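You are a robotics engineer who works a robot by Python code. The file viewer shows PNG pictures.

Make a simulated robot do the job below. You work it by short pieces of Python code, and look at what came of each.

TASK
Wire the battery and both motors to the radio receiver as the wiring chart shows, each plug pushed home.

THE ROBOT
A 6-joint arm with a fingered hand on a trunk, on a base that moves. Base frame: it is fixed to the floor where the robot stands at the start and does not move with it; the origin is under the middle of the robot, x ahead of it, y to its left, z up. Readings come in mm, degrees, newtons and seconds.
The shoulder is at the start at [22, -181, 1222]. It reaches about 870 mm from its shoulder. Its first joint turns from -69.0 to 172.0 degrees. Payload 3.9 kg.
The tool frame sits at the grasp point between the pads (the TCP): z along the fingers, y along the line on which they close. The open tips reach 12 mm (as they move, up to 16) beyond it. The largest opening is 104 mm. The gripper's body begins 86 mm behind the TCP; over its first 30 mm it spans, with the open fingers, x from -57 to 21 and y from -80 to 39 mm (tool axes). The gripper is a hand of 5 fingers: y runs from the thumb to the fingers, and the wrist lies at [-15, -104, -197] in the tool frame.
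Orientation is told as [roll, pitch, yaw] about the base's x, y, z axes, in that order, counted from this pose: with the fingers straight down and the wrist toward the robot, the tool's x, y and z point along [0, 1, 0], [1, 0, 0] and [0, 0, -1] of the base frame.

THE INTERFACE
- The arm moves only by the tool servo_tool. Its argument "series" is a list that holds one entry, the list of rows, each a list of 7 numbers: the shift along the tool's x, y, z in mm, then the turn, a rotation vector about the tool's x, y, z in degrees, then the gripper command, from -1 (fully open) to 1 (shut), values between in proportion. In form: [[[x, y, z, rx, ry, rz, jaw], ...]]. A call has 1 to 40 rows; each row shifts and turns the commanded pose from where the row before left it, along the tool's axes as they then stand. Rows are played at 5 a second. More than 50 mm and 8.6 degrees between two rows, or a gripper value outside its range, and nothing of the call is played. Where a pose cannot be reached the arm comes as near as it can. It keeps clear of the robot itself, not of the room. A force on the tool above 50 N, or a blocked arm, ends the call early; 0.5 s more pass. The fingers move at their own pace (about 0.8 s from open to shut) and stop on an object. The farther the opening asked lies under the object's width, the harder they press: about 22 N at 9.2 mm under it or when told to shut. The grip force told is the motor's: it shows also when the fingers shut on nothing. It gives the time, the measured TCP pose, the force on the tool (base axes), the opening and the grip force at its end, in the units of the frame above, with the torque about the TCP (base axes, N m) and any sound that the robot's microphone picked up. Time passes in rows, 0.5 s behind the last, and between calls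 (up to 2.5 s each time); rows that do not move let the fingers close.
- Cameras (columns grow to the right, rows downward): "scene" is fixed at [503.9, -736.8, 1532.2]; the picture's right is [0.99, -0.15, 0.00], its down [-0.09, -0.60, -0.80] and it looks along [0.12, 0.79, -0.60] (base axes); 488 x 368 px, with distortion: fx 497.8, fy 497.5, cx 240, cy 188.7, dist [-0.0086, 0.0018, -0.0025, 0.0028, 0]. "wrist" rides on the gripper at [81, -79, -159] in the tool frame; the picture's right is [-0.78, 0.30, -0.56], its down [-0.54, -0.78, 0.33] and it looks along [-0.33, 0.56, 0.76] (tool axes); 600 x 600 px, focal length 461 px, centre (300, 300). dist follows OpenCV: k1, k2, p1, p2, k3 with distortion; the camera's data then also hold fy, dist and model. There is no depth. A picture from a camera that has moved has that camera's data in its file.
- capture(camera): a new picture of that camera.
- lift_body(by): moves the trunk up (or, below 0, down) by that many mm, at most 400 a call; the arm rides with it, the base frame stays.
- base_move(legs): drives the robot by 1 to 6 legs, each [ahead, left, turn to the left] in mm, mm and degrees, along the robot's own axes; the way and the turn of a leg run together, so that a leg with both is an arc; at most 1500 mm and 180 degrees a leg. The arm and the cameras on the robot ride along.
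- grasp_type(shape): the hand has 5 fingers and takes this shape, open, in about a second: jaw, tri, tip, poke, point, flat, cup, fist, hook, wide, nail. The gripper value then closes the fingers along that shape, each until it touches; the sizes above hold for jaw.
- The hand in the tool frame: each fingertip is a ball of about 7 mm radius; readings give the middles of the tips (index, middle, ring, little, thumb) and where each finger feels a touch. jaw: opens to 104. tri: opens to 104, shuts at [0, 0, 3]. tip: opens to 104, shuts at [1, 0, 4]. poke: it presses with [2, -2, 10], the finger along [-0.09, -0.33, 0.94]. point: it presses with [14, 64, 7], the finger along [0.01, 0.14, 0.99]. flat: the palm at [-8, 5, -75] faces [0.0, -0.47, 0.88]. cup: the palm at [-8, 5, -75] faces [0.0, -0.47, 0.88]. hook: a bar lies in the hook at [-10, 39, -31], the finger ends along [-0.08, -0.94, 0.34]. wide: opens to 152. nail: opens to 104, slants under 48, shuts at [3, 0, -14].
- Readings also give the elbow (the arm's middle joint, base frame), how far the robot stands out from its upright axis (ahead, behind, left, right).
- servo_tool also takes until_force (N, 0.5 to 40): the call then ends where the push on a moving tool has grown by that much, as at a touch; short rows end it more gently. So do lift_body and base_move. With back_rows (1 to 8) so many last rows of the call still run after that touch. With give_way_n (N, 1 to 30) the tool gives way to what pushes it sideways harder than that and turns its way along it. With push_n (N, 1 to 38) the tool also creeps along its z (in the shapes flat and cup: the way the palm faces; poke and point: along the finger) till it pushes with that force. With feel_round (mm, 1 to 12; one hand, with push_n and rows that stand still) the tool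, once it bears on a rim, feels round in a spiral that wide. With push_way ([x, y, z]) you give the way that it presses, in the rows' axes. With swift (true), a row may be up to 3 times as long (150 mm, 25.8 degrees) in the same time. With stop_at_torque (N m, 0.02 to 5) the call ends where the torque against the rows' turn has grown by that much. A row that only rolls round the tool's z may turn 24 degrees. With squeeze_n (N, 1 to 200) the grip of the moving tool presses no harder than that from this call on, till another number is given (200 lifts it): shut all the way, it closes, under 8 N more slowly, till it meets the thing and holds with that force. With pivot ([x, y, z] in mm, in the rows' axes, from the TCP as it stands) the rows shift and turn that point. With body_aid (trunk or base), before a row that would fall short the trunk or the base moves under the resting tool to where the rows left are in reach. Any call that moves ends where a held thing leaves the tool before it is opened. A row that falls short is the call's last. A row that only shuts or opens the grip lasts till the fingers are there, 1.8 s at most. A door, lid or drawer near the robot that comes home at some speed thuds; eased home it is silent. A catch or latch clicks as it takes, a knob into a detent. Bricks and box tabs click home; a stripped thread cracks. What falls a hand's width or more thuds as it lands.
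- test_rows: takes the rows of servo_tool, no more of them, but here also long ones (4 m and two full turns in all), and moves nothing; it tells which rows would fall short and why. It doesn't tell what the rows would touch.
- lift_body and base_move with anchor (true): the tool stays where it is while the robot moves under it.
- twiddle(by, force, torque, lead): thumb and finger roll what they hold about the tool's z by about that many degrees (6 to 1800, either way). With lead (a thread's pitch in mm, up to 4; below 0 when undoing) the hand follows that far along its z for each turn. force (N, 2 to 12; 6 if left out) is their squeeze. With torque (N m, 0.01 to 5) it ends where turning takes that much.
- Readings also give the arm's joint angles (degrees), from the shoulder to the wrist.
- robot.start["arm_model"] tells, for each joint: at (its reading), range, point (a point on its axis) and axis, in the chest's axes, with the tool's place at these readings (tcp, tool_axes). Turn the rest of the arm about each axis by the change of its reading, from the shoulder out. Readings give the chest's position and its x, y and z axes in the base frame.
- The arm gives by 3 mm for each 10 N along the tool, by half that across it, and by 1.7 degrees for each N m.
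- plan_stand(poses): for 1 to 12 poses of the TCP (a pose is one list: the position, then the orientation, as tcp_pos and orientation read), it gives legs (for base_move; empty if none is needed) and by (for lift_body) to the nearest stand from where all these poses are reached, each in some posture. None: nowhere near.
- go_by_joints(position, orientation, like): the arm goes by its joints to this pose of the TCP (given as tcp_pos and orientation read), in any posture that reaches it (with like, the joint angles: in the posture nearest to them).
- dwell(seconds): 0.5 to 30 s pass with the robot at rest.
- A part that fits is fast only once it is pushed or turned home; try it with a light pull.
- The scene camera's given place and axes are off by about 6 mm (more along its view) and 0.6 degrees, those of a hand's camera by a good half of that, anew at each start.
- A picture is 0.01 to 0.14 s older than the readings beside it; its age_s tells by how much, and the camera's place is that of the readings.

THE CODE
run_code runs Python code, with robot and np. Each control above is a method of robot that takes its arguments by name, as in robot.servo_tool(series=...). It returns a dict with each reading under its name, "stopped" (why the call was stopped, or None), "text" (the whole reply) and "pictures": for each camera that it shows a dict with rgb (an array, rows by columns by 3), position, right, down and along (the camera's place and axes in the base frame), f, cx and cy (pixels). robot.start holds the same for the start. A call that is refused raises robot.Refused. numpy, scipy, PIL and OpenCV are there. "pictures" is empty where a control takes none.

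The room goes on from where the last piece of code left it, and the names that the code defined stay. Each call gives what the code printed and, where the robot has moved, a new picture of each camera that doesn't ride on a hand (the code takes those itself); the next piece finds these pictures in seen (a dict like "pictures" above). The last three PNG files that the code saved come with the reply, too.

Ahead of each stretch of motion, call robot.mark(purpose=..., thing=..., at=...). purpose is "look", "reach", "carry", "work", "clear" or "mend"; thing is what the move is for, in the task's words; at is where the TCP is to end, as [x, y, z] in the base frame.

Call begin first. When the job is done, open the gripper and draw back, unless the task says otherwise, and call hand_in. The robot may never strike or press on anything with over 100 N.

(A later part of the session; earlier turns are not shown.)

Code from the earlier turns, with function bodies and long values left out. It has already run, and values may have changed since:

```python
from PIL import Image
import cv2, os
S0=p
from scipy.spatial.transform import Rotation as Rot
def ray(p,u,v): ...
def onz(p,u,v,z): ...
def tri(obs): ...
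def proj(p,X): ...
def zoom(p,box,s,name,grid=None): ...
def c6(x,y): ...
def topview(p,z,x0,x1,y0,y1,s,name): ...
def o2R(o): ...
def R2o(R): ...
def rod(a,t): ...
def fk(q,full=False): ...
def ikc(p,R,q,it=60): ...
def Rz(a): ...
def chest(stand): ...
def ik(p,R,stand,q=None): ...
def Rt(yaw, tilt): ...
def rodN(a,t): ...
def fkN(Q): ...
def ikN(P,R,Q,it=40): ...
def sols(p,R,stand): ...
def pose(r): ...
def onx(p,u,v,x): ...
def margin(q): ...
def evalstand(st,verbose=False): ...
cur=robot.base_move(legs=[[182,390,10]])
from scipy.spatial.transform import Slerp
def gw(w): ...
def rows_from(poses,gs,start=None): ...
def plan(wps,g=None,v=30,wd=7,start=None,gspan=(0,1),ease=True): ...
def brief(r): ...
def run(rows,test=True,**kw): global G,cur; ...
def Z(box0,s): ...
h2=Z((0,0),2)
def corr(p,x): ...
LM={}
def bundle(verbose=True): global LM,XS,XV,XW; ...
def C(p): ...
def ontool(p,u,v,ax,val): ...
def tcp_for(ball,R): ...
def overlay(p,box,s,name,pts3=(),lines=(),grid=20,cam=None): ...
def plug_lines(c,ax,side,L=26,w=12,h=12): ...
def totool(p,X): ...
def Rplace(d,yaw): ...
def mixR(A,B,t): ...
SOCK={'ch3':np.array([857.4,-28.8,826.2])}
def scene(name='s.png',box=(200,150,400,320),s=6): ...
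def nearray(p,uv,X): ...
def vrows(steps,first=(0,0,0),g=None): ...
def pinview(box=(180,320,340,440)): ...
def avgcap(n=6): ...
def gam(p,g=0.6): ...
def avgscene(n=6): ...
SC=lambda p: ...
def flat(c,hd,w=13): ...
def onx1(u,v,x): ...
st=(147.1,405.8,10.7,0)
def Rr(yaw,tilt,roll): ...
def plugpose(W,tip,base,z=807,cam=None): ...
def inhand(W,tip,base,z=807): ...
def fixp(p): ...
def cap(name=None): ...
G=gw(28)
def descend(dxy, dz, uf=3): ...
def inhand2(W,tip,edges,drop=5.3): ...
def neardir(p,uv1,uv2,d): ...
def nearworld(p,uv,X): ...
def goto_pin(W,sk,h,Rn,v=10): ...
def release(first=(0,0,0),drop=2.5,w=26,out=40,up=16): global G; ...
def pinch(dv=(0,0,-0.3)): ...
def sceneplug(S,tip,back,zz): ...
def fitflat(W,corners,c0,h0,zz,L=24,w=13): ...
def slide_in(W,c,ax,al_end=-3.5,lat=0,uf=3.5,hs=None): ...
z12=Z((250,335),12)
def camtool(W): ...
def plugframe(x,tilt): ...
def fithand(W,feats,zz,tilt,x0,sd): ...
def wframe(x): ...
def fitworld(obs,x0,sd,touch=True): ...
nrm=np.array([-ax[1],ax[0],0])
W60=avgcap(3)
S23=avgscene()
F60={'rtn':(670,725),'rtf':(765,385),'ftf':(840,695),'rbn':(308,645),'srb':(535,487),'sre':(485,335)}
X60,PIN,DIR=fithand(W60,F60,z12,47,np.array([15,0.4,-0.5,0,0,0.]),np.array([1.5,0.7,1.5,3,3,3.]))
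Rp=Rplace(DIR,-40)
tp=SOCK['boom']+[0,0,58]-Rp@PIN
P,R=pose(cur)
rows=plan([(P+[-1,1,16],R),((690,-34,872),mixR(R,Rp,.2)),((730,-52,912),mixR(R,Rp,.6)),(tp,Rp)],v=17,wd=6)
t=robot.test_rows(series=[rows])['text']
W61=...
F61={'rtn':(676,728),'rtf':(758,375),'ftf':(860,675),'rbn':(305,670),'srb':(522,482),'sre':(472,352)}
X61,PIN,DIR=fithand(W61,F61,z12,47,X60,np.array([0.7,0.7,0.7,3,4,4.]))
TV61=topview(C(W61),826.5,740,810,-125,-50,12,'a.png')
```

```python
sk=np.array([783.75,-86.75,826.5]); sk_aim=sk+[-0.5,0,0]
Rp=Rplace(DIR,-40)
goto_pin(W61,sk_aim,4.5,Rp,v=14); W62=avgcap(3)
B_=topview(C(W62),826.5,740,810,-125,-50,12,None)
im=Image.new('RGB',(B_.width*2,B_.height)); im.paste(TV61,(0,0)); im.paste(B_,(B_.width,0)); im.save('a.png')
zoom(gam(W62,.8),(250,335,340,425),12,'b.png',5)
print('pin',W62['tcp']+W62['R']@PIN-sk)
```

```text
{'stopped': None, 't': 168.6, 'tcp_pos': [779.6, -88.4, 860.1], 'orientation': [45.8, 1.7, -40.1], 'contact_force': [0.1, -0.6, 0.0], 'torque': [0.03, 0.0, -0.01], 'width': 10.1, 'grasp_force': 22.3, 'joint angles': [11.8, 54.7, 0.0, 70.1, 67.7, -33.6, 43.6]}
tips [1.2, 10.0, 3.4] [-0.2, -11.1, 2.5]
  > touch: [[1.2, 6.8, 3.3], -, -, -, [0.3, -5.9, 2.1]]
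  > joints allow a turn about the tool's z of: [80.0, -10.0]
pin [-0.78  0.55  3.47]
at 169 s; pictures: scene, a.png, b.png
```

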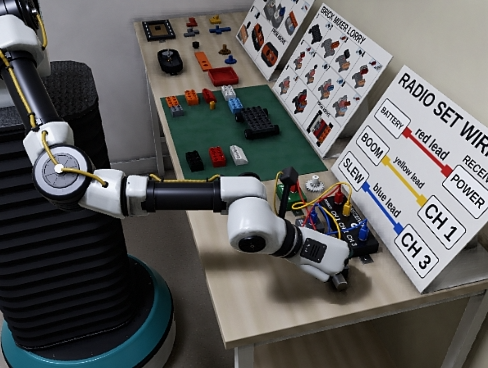

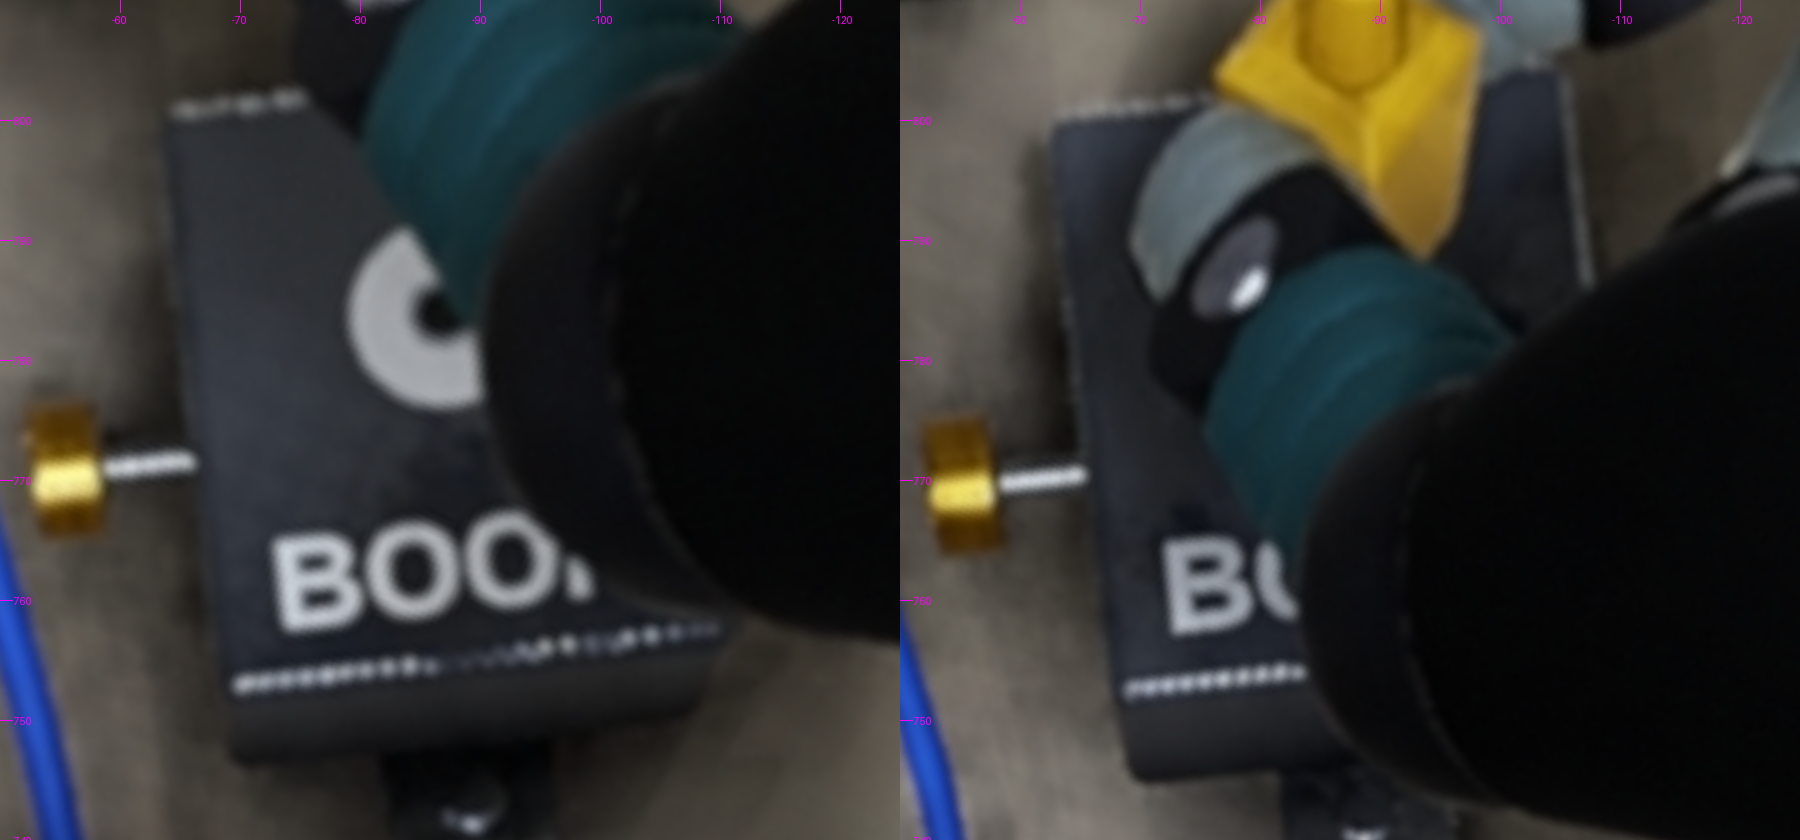

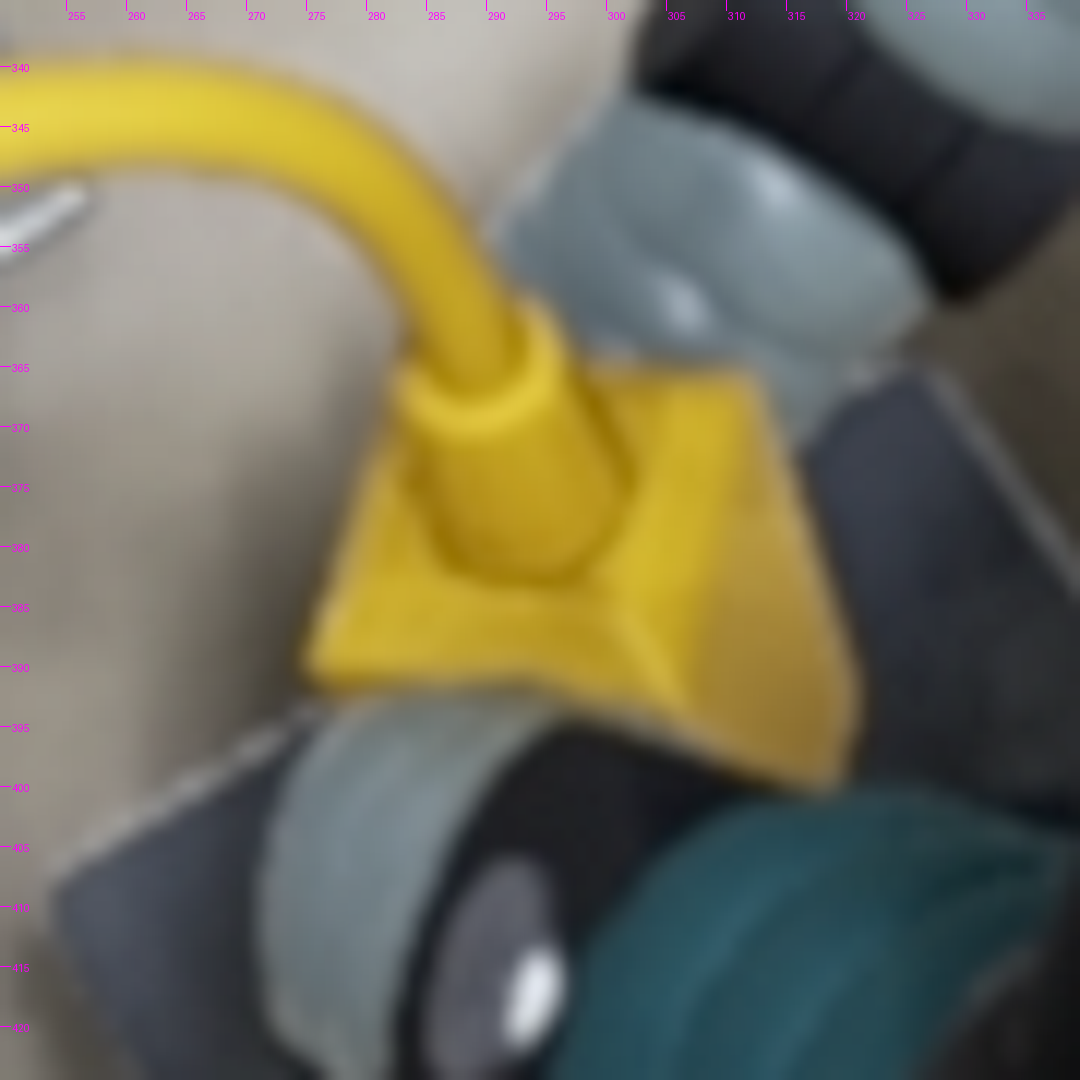

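```python
print(cur['tcp_pos'],cur['orientation'],G)
robot.mark(purpose='work',thing='second yellow lead plug into BOOM',at=[780,-88,844.5])
run(vrows([-1,-1,-1,-1.5,-1.5,-1.5,-1.5,-1.5],first=(0.4,0.3,0)),test=False,until_force=6.5)
print(cur['text'])
```

```text
[779.6, -88.4, 860.1] [45.8, 1.7, -40.1] 1.0
{'stopped': None, 't': 170.4, 'tcp_pos': [779.5, -88.1, 854.6], 'orientation': [45.8, 1.5, -40.2], 'contact_force': [-0.6, 0.1, 4.5], 'torque': [0.01, 0.0, -0.01], 'width': 10.2, 'grasp_force': 22.0, 'joint angles': [12.2, 53.9, 0.0, 69.1, 67.9, -33.2, 42.2]}
tips [1.2, 10.0, 3.4] [-0.2, -11.1, 2.5]
  > touch: [[1.0, 6.6, 2.2], -, -, -, [0.9, -6.0, 1.2]]
  > joints allow a turn about the tool's z of: [80.0, -10.0]
t: 170.4
tcp_pos: [779.5, -88.1, 854.6]
orientation: [45.8, 1.5, -40.2]
contact_force: [-0.6, 0.1, 4.5]
torque: [0.01, 0.0, -0.01]
width: 10.2
grasp_force: 22.0
shape: tip
fingertips: [[1.2, 10.0, 3.4], [-8.0, -1.8, -59.6], [-25.2, -4.5, -64.4], [-36.6, -5.3, -70.4], [-0.2, -11.1, 2.5]]
touch: [[1.0, 6.6, 2.2], -, -, -, [0.9, -6.0, 1.2]]
joint angles: [12.2, 53.9, 0.0, 69.1, 67.9, -33.2, 42.2]
elbow: [311.3, -21.3, 1037.4]
joints allow a turn about the tool's z of: [80.0, -10.0]
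trunk travel left (down, up): [-329.0, 128.0]
robot x, y, heading: [147.1, 405.7, 10.7]
stands out: [551.0, 284.0, 284.0, 688.0]
chest position: [131.0, 397.1, 1223.6]
chest axes: [[0.9817, 0.1849, -0.045], [-0.1849, 0.9827, 0.004], [0.045, 0.0044, 0.999]]
at 170 s; pictures: scene
```

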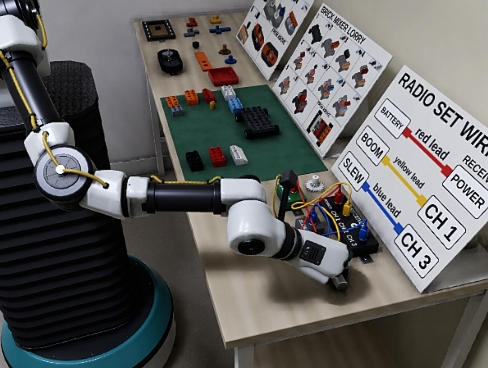

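```python
W63=avgcap(4)
from PIL import Image
Image.fromarray(np.clip(W63['rgb'],0,255).astype('uint8')).resize((900,900),Image.LANCZOS).save('w63.png')
P,R=pose(cur)
print(P+R@np.array(PIN), R@np.array(DIR))
```

```text
[781.31 -86.01 824.5 ] [ 0.  0. -1.]
at 170 s; pictures: w63.png
```

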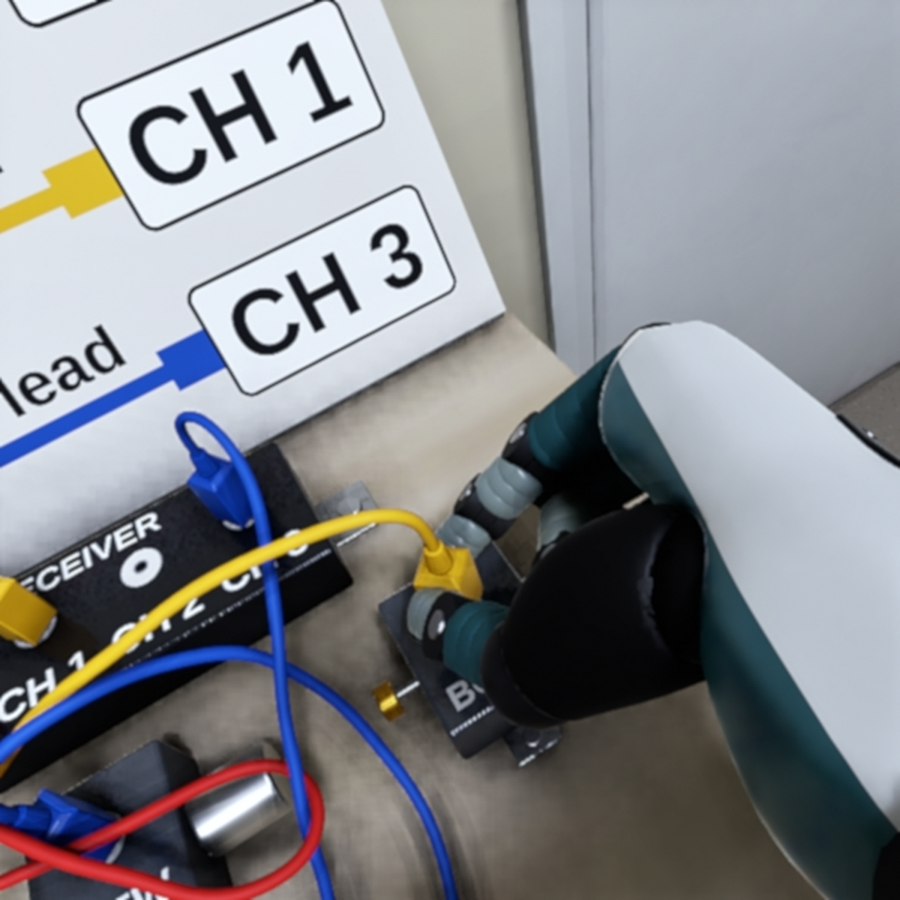

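```python
print(W62['tcp'],W63['tcp'])
print(W62['tcp']+W62['R']@np.array(PIN), W63['tcp']+W63['R']@np.array(PIN))
def crop(W,box,s):
    return Image.fromarray(np.clip(W['rgb'],0,255).astype('uint8')).crop(box).resize(((box[2]-box[0])*s,(box[3]-box[1])*s),Image.BICUBIC)
box=(230,320,400,530)
a=crop(W62,box,4);b=crop(W63,box,4)
im=Image.new('RGB',(a.width*2,a.height));im.paste(a,(0,0));im.paste(b,(a.width,0));im.save('cmp.png')
```

```text
[781.19 -88.33 860.07] [780.   -88.98 853.64]
[782.97 -86.2  829.97] [781.83 -86.87 823.54]
at 170 s; pictures: cmp.png
```

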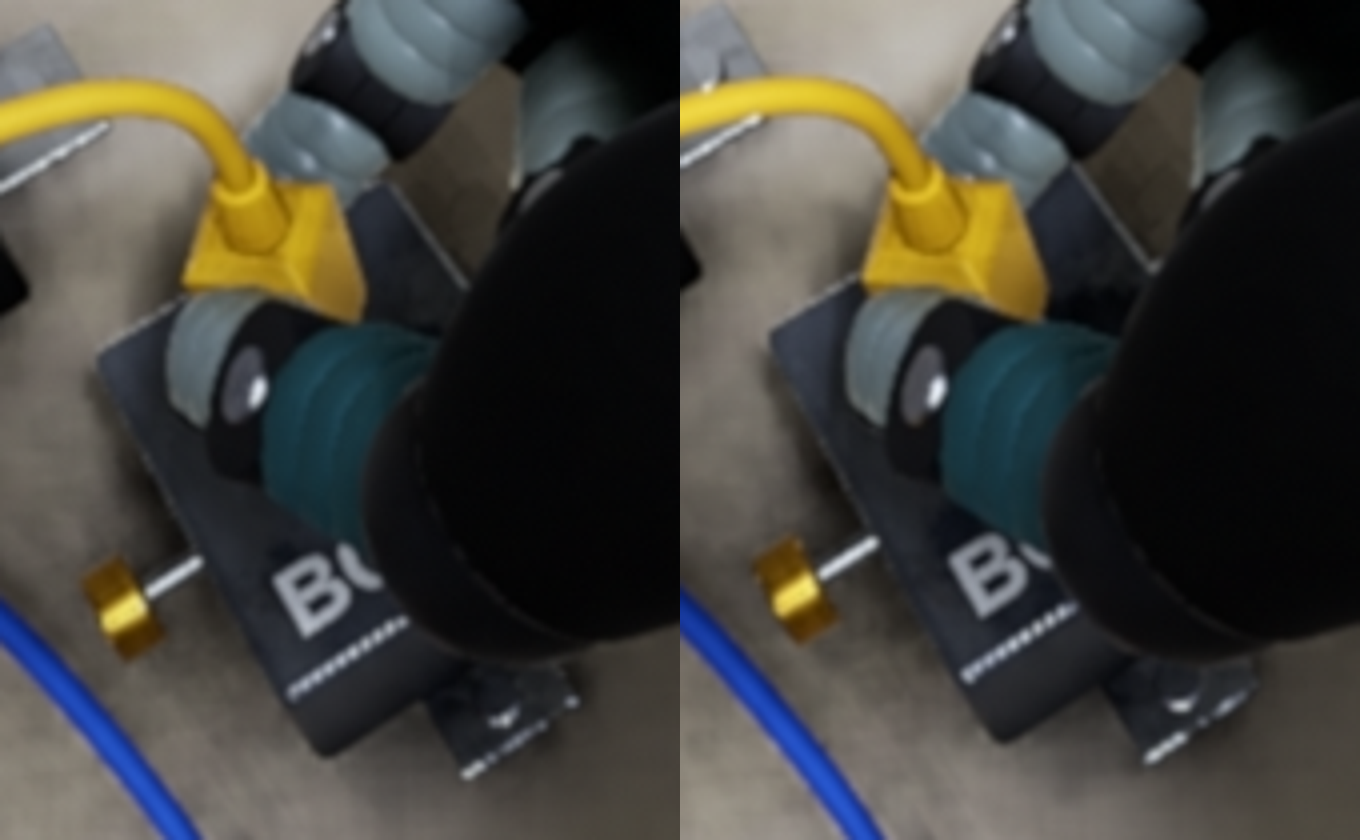

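```python
g62=cv2.cvtColor(np.clip(W62['rgb'],0,255).astype('uint8'),cv2.COLOR_RGB2GRAY)
g63=cv2.cvtColor(np.clip(W63['rgb'],0,255).astype('uint8'),cv2.COLOR_RGB2GRAY)
# features on fixed things with assumed heights
c62=C(W62); c63=C(W63)
def bp(c,u,v,z):
    d=c['along']+c['right']*(u-c['cx'])/c['f']+c['down']*(v-c['cy'])/c['f']
    return c['position']+d*(z-c['position'][2])/d[2]
def pj(c,X):
    d=X-c['position']; z=d@c['along']
    return np.array([c['cx']+c['f']*(d@c['right'])/z,c['cy']+c['f']*(d@c['down'])/z])
pts=np.array([[305,469],[258,472],[255,410],[311,506],[93,383],[195,366],[230,385],[150,332],[40,372],[25,467],[152,540]],'f4')
zs=[826,812,826,800,826,826,826,850,826,826,812]
nx,st_,er=cv2.calcOpticalFlowPyrLK(g62,g63,pts,None,winSize=(17,17),maxLevel=2)
from scipy.optimize import least_squares
Xs=[bp(c62,*p,z) for p,z in zip(pts,zs)]
for p,n in zip(pts,nx): print(p,n-p)
def res(x):
    c=dict(c62); c['position']=c62['position']+x[:3]
    return np.concatenate([pj(c,X)-n for X,n in zip(Xs,nx)])
r=least_squares(res,np.zeros(3),loss='soft_l1'); print(r.x,np.round(r.fun,1))
```

```text
[305. 469.] [-0.95 -5.09]
[258. 472.] [-1.94 -4.59]
[255. 410.] [-1.1  -5.87]
[311. 506.] [-0.78 -3.45]
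[ 93. 383.] [-4.68 -5.62]
[195. 366.] [-3.16 -3.25]
[230. 385.] [-1.96 -4.71]
[150. 332.] [-3.66 -7.14]
[ 40. 372.] [-5.64 -4.67]
[ 25. 467.] [-6.62 -4.65]
[152. 540.] [-3.56 -4.66]
[-0.1   0.66 -5.72] [-0.   0.2  0.1  0.2 -0.7  0.3  0.  -0.4  0.2  0.2  0.4 -2.6 -0.3 -1.  -0.   0.4  0.5 -0.7  0.4  0.3 -0.6  1.4]
at 170 s; pictures: none, as the robot has not moved
```

```python
run(vrows([-2,-2,-2,-2,-1.5,-1.5,-1.5,-1.5,-1.5]),test=False,until_force=12)
print([l for l in cur['text'].split('\n') if 'heard' in l or 'stop' in l])
```

```text
{'stopped': "stopped in row 9: the force on the tool changed by as much as was asked; the commanded pose now lies on the row's line, as far along as the tool got", 't': 173.0, 'tcp_pos': [780.2, -88.3, 847.6], 'orientation': [46.0, 1.6, -40.3], 'contact_force': [-1.2, 1.4, 4.6], 'torque': [-0.01, 0.01, -0.02], 'width': 10.0, 'grasp_force': 21.9, 'joint angles': [13.3, 53.0, 0.0, 67.1, 69.1, -33.3, 39.6]}
tips [1.2, 10.0, 3.4] [0.7, -12.1, 1.7]
  > touch: [[0.5, 6.0, 3.7], -, -, -, [1.2, -7.4, 2.6]]
  > joints allow a turn about the tool's z of: [70.0, -10.0]
  > heard: snap
  > stopped in row 9: the force on the tool changed by as much as was asked; the commanded pose now lies on the row's line, as far along as the tool got
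['heard: snap', "stopped in row 9: the force on the tool changed by as much as was asked; the commanded pose now lies on the row's line, as far along as the tool got"]
at 173 s; pictures: scene
```

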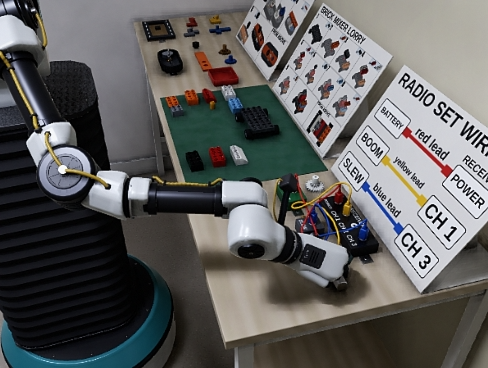

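```python
W64=avgcap(4)
g64=cv2.cvtColor(np.clip(W64['rgb'],0,255).astype('uint8'),cv2.COLOR_RGB2GRAY)
nx2,st_,er=cv2.calcOpticalFlowPyrLK(g63,g64,nx.copy(),None,winSize=(17,17),maxLevel=2)
def res2(x):
    c=dict(c62); c['position']=c62['position']+x[:3]
    return np.concatenate([pj(c,X)-n for X,n in zip(Xs,nx2)])
r=least_squares(res2,np.zeros(3),loss='soft_l1'); print(r.x,np.round(r.fun,1),W64['tcp'])
a=crop(W63,box,4);b=crop(W64,box,4)
im=Image.new('RGB',(a.width*2,a.height));im.paste(a,(0,0));im.paste(b,(a.width,0));im.save('cmp.png')
```

```text
[ -0.05  -0.66 -12.26] [ 0.2  0.2 -0.1  0.3 -0.4  0.3 -0.  -0.4  0.4  0.2  0.4 -6.  -1.2 -1.5  0.4  0.5  0.7 -1.4  0.6  0.4 -4.6  4. ] [781.29 -89.74 847.59]
at 173 s; pictures: cmp.png
```

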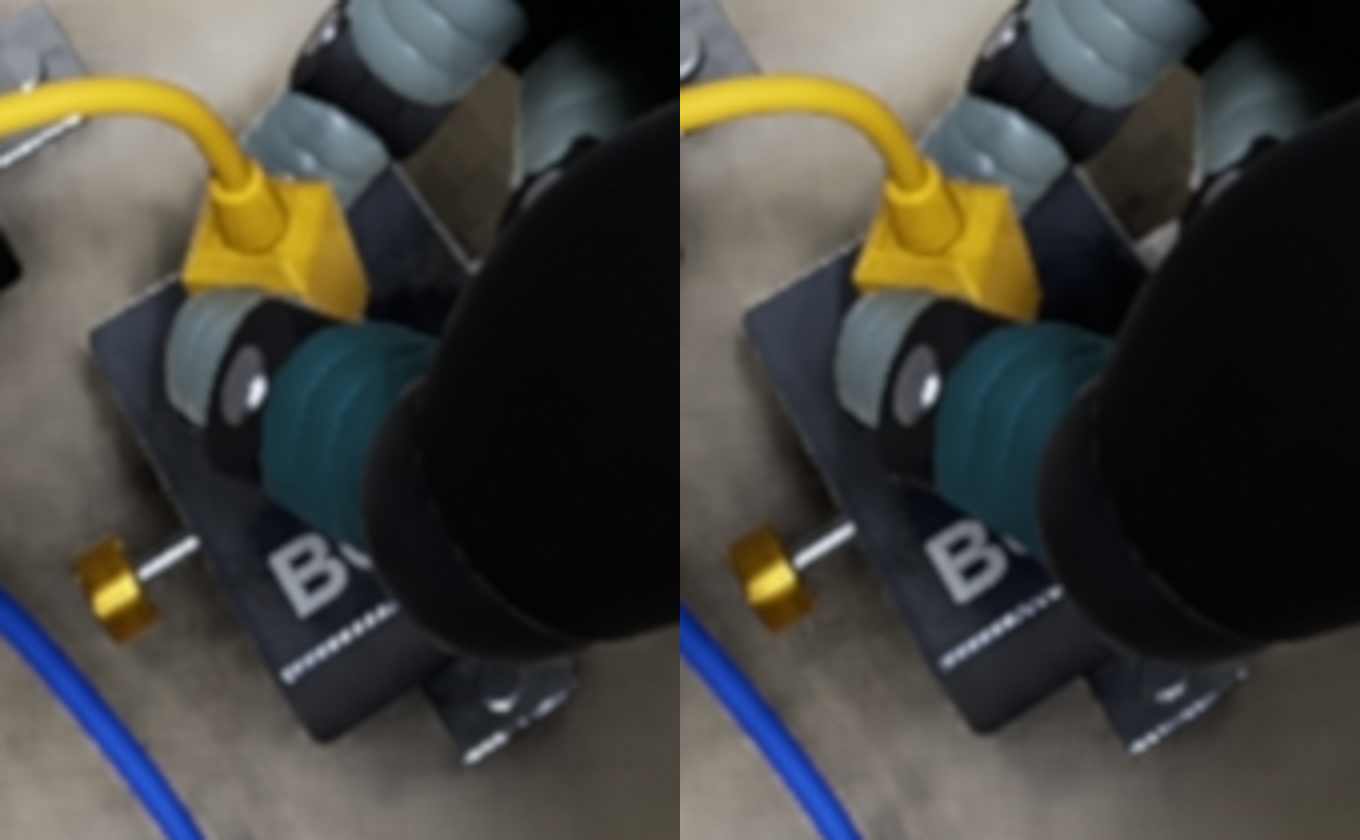

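```python
robot.mark(purpose='work',thing='light pull on the yellow plug in BOOM',at=[780,-88,851])
run(vrows([2.5,2,1.5,1,0,0]),test=False)
W65=avgcap(4)
g65=cv2.cvtColor(np.clip(W65['rgb'],0,255).astype('uint8'),cv2.COLOR_RGB2GRAY)
nx3,st_,er=cv2.calcOpticalFlowPyrLK(g64,g65,nx2.copy(),None,winSize=(17,17),maxLevel=2)
def res3(x):
    c=dict(c62); c['position']=c62['position']+x[:3]
    return np.concatenate([pj(c,X)-n for X,n in zip(Xs,nx3)])
r=least_squares(res3,np.zeros(3),loss='soft_l1'); print(r.x,W65['tcp'])
a=crop(W64,box,4);b=crop(W65,box,4)
im=Image.new('RGB',(a.width*2,a.height));im.paste(a,(0,0));im.paste(b,(a.width,0));im.save('cmp.png')
```

```text
{'stopped': None, 't': 174.3, 'tcp_pos': [779.5, -87.9, 849.0], 'orientation': [45.7, 1.7, -40.3], 'contact_force': [-0.3, 0.1, -6.1], 'torque': [0.0, 0.02, 0.01], 'width': 9.5, 'grasp_force': 21.8, 'joint angles': [12.2, 53.5, 0.0, 68.7, 67.9, -33.2, 41.8]}
tips [1.2, 10.0, 3.4] [-1.0, -10.7, 2.1]
  > mean force: [-0.43, 0.34, -5.26]
  > touch: [[1.5, 5.7, 3.0], -, -, -, [-1.5, -5.4, 2.0]]
  > joints allow a turn about the tool's z of: [80.0, -10.0]
[ -0.36   0.35 -11.13] [779.42 -88.2  847.7 ]
at 174 s; pictures: scene, cmp.png
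```

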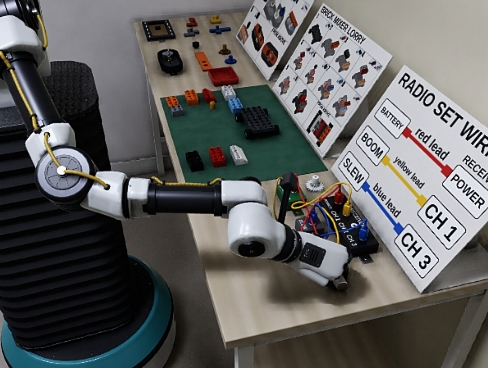

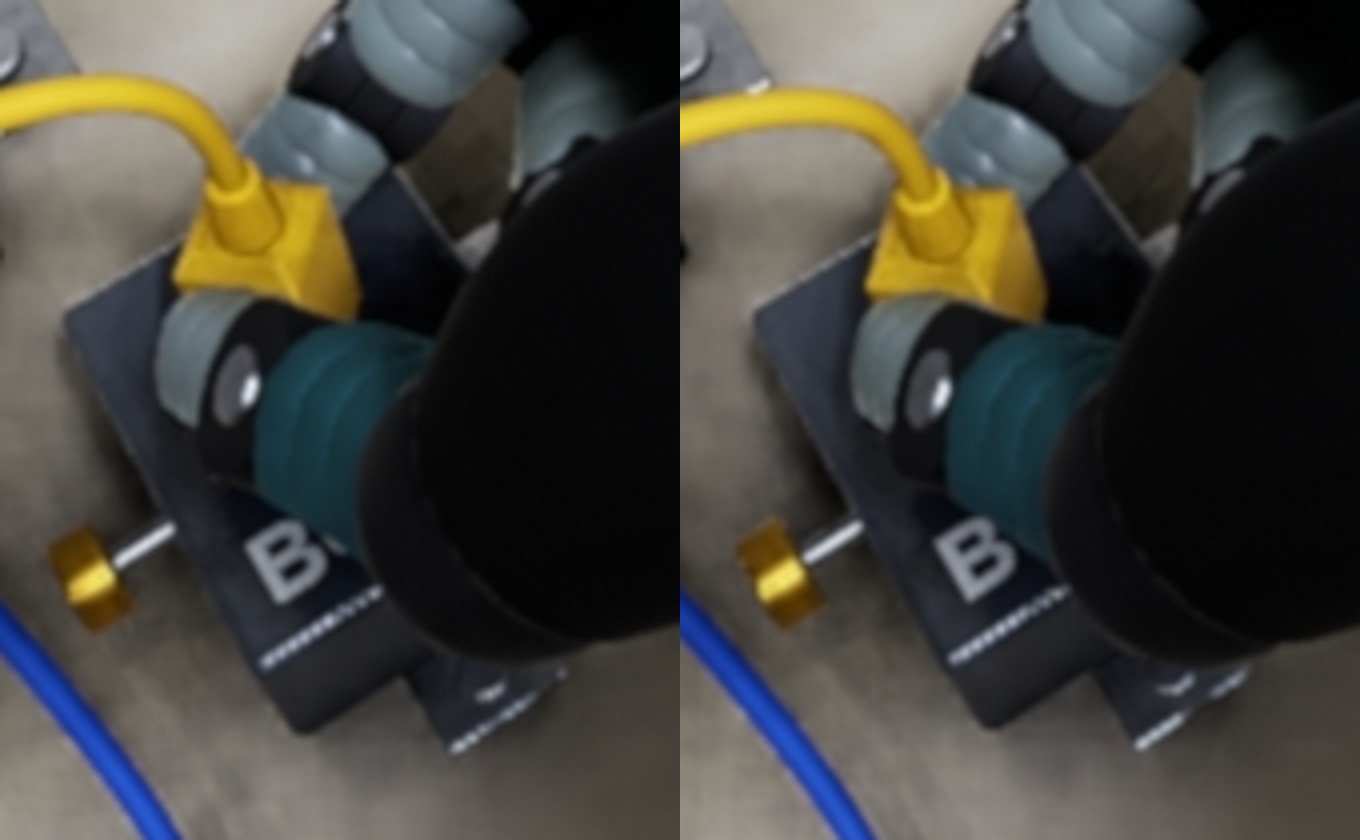

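```python
P,R=pose(cur)
robot.mark(purpose='clear',thing='second yellow lead plug in BOOM',at=(P-R[:,2]*45+[0,0,16]).round().tolist())
release(drop=4,w=24,out=45,up=16)
W66=avgcap(4)
Image.fromarray(np.clip(W66['rgb'],0,255).astype('uint8')).resize((1100,1100),Image.LANCZOS).save('w66.png')
```

```text
{'stopped': None, 't': 177.0, 'tcp_pos': [759.2, -112.9, 897.7], 'orientation': [45.8, 1.6, -40.2], 'contact_force': [0.5, 0.5, 0.3], 'torque': [0.0, -0.01, 0.0], 'width': 26.6, 'grasp_force': 0.1, 'joint angles': [2.9, 65.3, 0.0, 75.6, 76.5, -29.9, 47.8]}
tips [0.7, 18.7, 3.3] [0.0, -20.4, 1.5]
  > joints allow a turn about the tool's z of: [80.0, 0.0]
at 177 s; pictures: scene, w66.png
```

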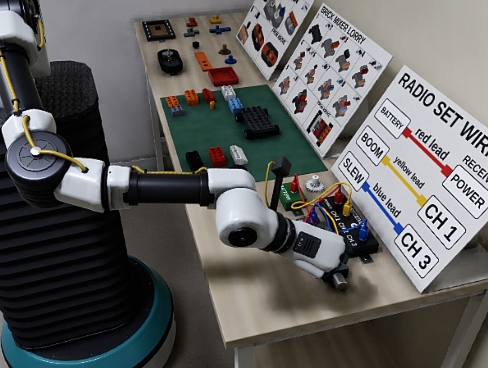

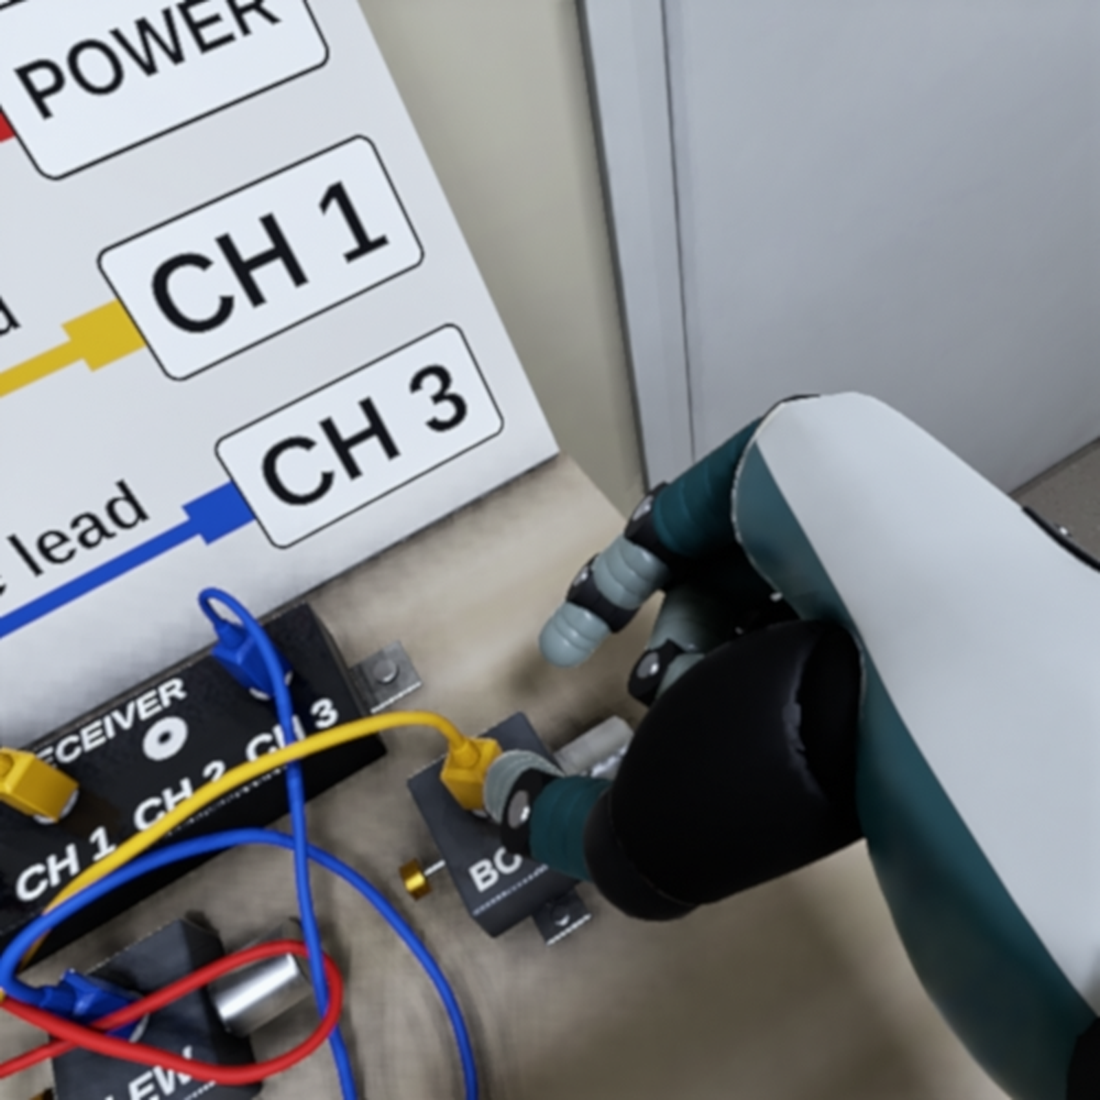

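```python
P,R=pose(cur)
rows=plan([(np.array([735,-128,945.]),R),(np.array([655,-125,985.]),R)],g=G,v=30)
n=len(rows)
for i,r_ in enumerate(rows):
    f_=np.clip((i-1)/(n-2.0),0,1); r_[6]=float(G+(-1-G)*f_)
print(np.round(rows,2))
print(robot.test_rows(series=[rows])['text'][:700])
```

```text
[[  4.38  -0.13 -12.56   0.     0.    -0.     0.54]
 [  7.23  -3.95 -26.41   0.     0.     0.     0.54]
 [  4.57 -10.73 -20.06   0.     0.     0.     0.23]
 [  1.32 -15.74 -19.01   0.     0.     0.    -0.08]
 [ -2.64 -19.85 -18.91   0.     0.     0.    -0.38]
 [ -4.46 -16.25 -12.39   0.     0.     0.    -0.69]
 [ -2.62  -7.54  -4.95   0.     0.     0.    -1.  ]]
would fall short: row 3, 4, 5, 6, 7 (row 3: the arm can't take that pose from this posture; short by 10.0 mm and 0.0 degrees; no clear posture reaches the last pose from here; it does with the base -71.0 mm ahead and 71.0 to the left; it does with the tool turned by [26.0, -3.0, 15.0] degrees about the base axes; with body_aid the robot looks for a place from which the rows are in reach)
fingertips at the last pose, as now bent (base frame): [[672.0, -135.0, 984.0], [628.0, -153.0, 1013.0], [614.0, -164.0, 1008.0], [605.0, -173.0, 1005.0], [641.0, -111.0, 986.0]]
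at 177 s; pictures: scene
```

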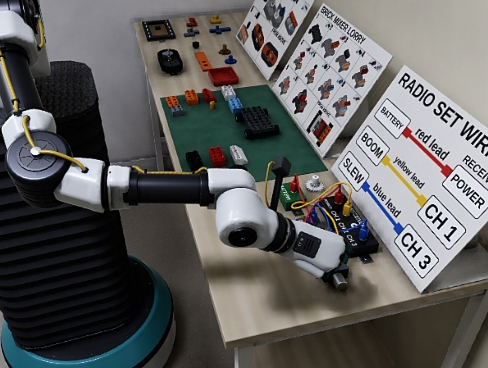

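```python
P,R=pose(cur)
def Rb(e): return Rot.from_euler('xyz',e,degrees=True).as_matrix()@np.array([[0,1,0],[1,0,0],[0,0,-1.]]).T
print(np.round(Rb(cur['orientation'])-R,3))
cands={}
for nm,(p1,p2,e) in {
 'a':([738,-118,940],[650,-70,985],[55,-10,-20]),
 'b':([738,-118,940],[650,-70,985],[45,-20,-25]),
 'c':([738,-118,940],[650,-70,985],[45,-20,-40]),
 'd':([738,-118,940],[650,-70,985],[60,-5,-40]),
 'e':([738,-118,940],[650,-70,985],[45,0,-15]),
 'f':([738,-118,940],[650,-70,985],[35,-25,-25]),
}.items():
    R2=Rb(e); R1=Slerp([0,1],Rot.from_matrix([R,R2]))(0.35).as_matrix()
    rows=plan([(np.array(p1,float),R1),(np.array(p2,float),R2)],g=-1,v=28,gspan=(0.25,1))
    cands[nm]=rows
    print(nm,len(rows),robot.test_rows(series=[rows])['text'][:420],'\n')
```

```text
[[0. 0. 0.]
 [0. 0. 0.]
 [0. 0. 0.]]
a 8 would fall short: row 4, 5, 6, 7, 8 (row 4: joint 4 at its end (1 is at the shoulder); short by 8.0 mm and 1.0 degrees; the last pose is in reach with the trunk moved by 100.0 mm; with body_aid the robot looks for a place from which the rows are in reach)
fingertips at the last pose, as now bent (base frame): [[670.0, -73.0, 988.0], [629.0, -108.0, 1005.0], [622.0, -123.0, 997.0], [618.0, -134.0, 992.0], [633.0, -62. 

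b 8 would fall short: row 3, 4, 5, 6, 7, 8 (row 3: the arm can't take that pose from this posture; short by 7.0 mm and 1.0 degrees; no clear posture reaches the last pose from here; it does with the base -71.0 mm ahead and 71.0 to the left; it does with the tool turned by [20.0, 7.0, 21.0] degrees about the base axes; with body_aid the robot looks for a place from which the rows are in reach)
fingertips at the last pose, 

c 8 would fall short: row 3, 4, 5, 6, 7, 8 (row 3: the arm can't take that pose from this posture; short by 17.0 mm and 3.0 degrees; no clear posture reaches the last pose from here; it does with the base -200.0 mm ahead and 0.0 to the left; with body_aid the robot looks for a place from which the rows are in reach)
fingertips at the last pose, as now bent (base frame): [[667.0, -80.0, 991.0], [615.0, -92.0, 1011.0], [60 

d 8 would fall short: row 4, 5, 6, 7, 8 (row 4: joint 4 at its end (1 is at the shoulder); short by 24.0 mm and 2.0 degrees; no clear posture reaches the last pose from here; it does with the base -200.0 mm ahead and 0.0 to the left; it does with the tool turned by [22.0, -4.0, 20.0] degrees about the base axes; with body_aid the robot looks for a place from which the rows are in reach)
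fingertips at the last pose, as no 

e 8 would fall short: row 5, 6, 7, 8 (row 5: joint 4 at its end (1 is at the shoulder); short by 19.0 mm and 3.0 degrees; the last pose is in reach with the trunk moved by 100.0 mm; with body_aid the robot looks for a place from which the rows are in reach)
fingertips at the last pose, as now bent (base frame): [[670.0, -72.0, 984.0], [637.0, -107.0, 1014.0], [629.0, -123.0, 1008.0], [625.0, -135.0, 1005.0], [632.0, -63. 

f 8 would fall short: row 3, 4, 5, 6, 7, 8 (row 3: the arm can't take that pose from this posture; short by 16.0 mm and 4.0 degrees; no clear posture reaches the last pose from here; it does with the base -200.0 mm ahead and 0.0 to the left; with body_aid the robot looks for a place from which the rows are in reach)
fingertips at the last pose, as now bent (base frame): [[668.0, -75.0, 992.0], [620.0, -93.0, 1015.0], [61
at 177 s; pictures: scene
```

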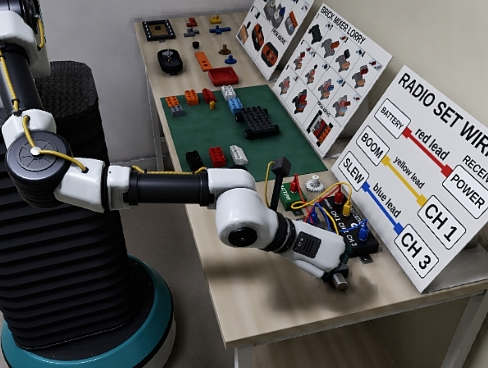

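```python
ok=[]
for p2 in ([670,-170,985],[660,-200,980],[680,-140,990],[640,-220,980]):
  for e in ([55,0,-20],[55,5,-5],[45,0,-15],[65,0,-20],[45,10,-20]):
    R2=Rb(e); R1=Slerp([0,1],Rot.from_matrix([R,R2]))(0.35).as_matrix()
    p1=P+(np.array(p2)-P)*np.array([0.28,0.3,0.5])
    rows=plan([(p1,R1),(np.array(p2,float),R2)],g=-1,v=28,gspan=(0.25,1))
    t=robot.test_rows(series=[rows])['text']
    good='fall short' not in t
    print(p2,e,len(rows),t[:110].replace('\n',' '))
    if good: ok.append((p2,e,rows))
```

```text
[670, -170, 985] [55, 0, -20] 8 every row is in reach fingertips at the last pose, as now bent (base frame): [[690.0, -173.0, 984.0], [652.0, 
[670, -170, 985] [55, 5, -5] 8 would fall short: row 6, 7, 8 (row 6: the arm is stretched; short by 12.0 mm and 3.0 degrees; no clear posture
[670, -170, 985] [45, 0, -15] 8 every row is in reach fingertips at the last pose, as now bent (base frame): [[690.0, -172.0, 984.0], [657.0, 
[670, -170, 985] [65, 0, -20] 8 every row is in reach fingertips at the last pose, as now bent (base frame): [[690.0, -173.0, 985.0], [651.0, 
[670, -170, 985] [45, 10, -20] 8 every row is in reach fingertips at the last pose, as now bent (base frame): [[689.0, -173.0, 981.0], [658.0, 
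[660, -200, 980] [55, 0, -20] 8 every row is in reach fingertips at the last pose, as now bent (base frame): [[680.0, -203.0, 980.0], [642.0, 
[660, -200, 980] [55, 5, -5] 8 would fall short: row 5, 6, 7, 8 (row 5: the arm is stretched; short by 6.0 mm and 1.0 degrees; no clear postu
[660, -200, 980] [45, 0, -15] 8 every row is in reach fingertips at the last pose, as now bent (base frame): [[680.0, -202.0, 979.0], [647.0, 
[660, -200, 980] [65, 0, -20] 8 would fall short: row 7, 8 (row 7: the arm is stretched; short by 13.0 mm and 2.0 degrees; the last pose is in
[660, -200, 980] [45, 10, -20] 8 every row is in reach fingertips at the last pose, as now bent (base frame): [[679.0, -203.0, 976.0], [648.0, 
[680, -140, 990] [55, 0, -20] 7 every row is in reach fingertips at the last pose, as now bent (base frame): [[700.0, -143.0, 989.0], [662.0, 
[680, -140, 990] [55, 5, -5] 8 would fall short: row 7, 8 (row 7: the arm is stretched; short by 4.0 mm and 1.0 degrees; the last pose is in 
[680, -140, 990] [45, 0, -15] 7 every row is in reach fingertips at the last pose, as now bent (base frame): [[700.0, -142.0, 989.0], [667.0, 
[680, -140, 990] [65, 0, -20] 7 every row is in reach fingertips at the last pose, as now bent (base frame): [[700.0, -143.0, 990.0], [661.0, 
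[680, -140, 990] [45, 10, -20] 7 every row is in reach fingertips at the last pose, as now bent (base frame): [[699.0, -143.0, 986.0], [668.0, 
[640, -220, 980] [55, 0, -20] 9 would fall short: row 9 (row 9: the arm is stretched; short by 9.0 mm and 1.0 degrees; the last pose is in rea
[640, -220, 980] [55, 5, -5] 9 would fall short: row 6, 7, 8, 9 (row 6: the arm is stretched; short by 21.0 mm and 4.0 degrees; no clear post
[640, -220, 980] [45, 0, -15] 9 every row is in reach fingertips at the last pose, as now bent (base frame): [[660.0, -222.0, 979.0], [627.0, 
[640, -220, 980] [65, 0, -20] 9 would fall short: row 7, 8, 9 (row 7: the arm is stretched; short by 9.0 mm and 1.0 degrees; the last pose is 
[640, -220, 980] [45, 10, -20] 9 every row is in reach fingertips at the last pose, as now bent (base frame): [[659.0, -223.0, 976.0], [628.0,
at 177 s; pictures: scene
```

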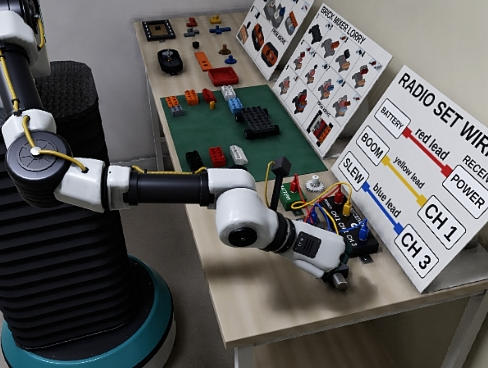

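```python
rows=[r_ for p2,e,r_ in ok if p2==[660,-200,980] and e==[45,10,-20]][0]
robot.mark(purpose='clear',thing='hand clear of the wired radio set',at=[660,-200,980])
run(rows,test=False)
W67=avgcap(6)
Image.fromarray(np.clip(W67['rgb'],0,255).astype('uint8')).resize((1200,1200),Image.LANCZOS).save('w67.png')
S=avgscene()
rgb=S['rgb'] if isinstance(S,dict) else S
Image.fromarray(np.clip(rgb,0,255).astype('uint8')).crop((260,160,400,300)).resize((1120,1120),Image.LANCZOS).save('sc.png')
```

```text
{'stopped': None, 't': 179.4, 'tcp_pos': [663.0, -203.3, 981.0], 'orientation': [44.8, 10.1, -19.9], 'contact_force': [0.0, 0.0, 0.0], 'torque': [-0.02, 0.0, 0.02], 'width': 98.4, 'grasp_force': 0.1, 'joint angles': [35.7, 72.2, 0.0, 37.0, 98.3, -78.8, -2.0]}
tips [0.2, 58.1, 2.3] [-0.2, -59.1, 2.2]
  > joints allow a turn about the tool's z of: [60.0, 0.0]
at 179 s; pictures: scene, w67.png, sc.png
```

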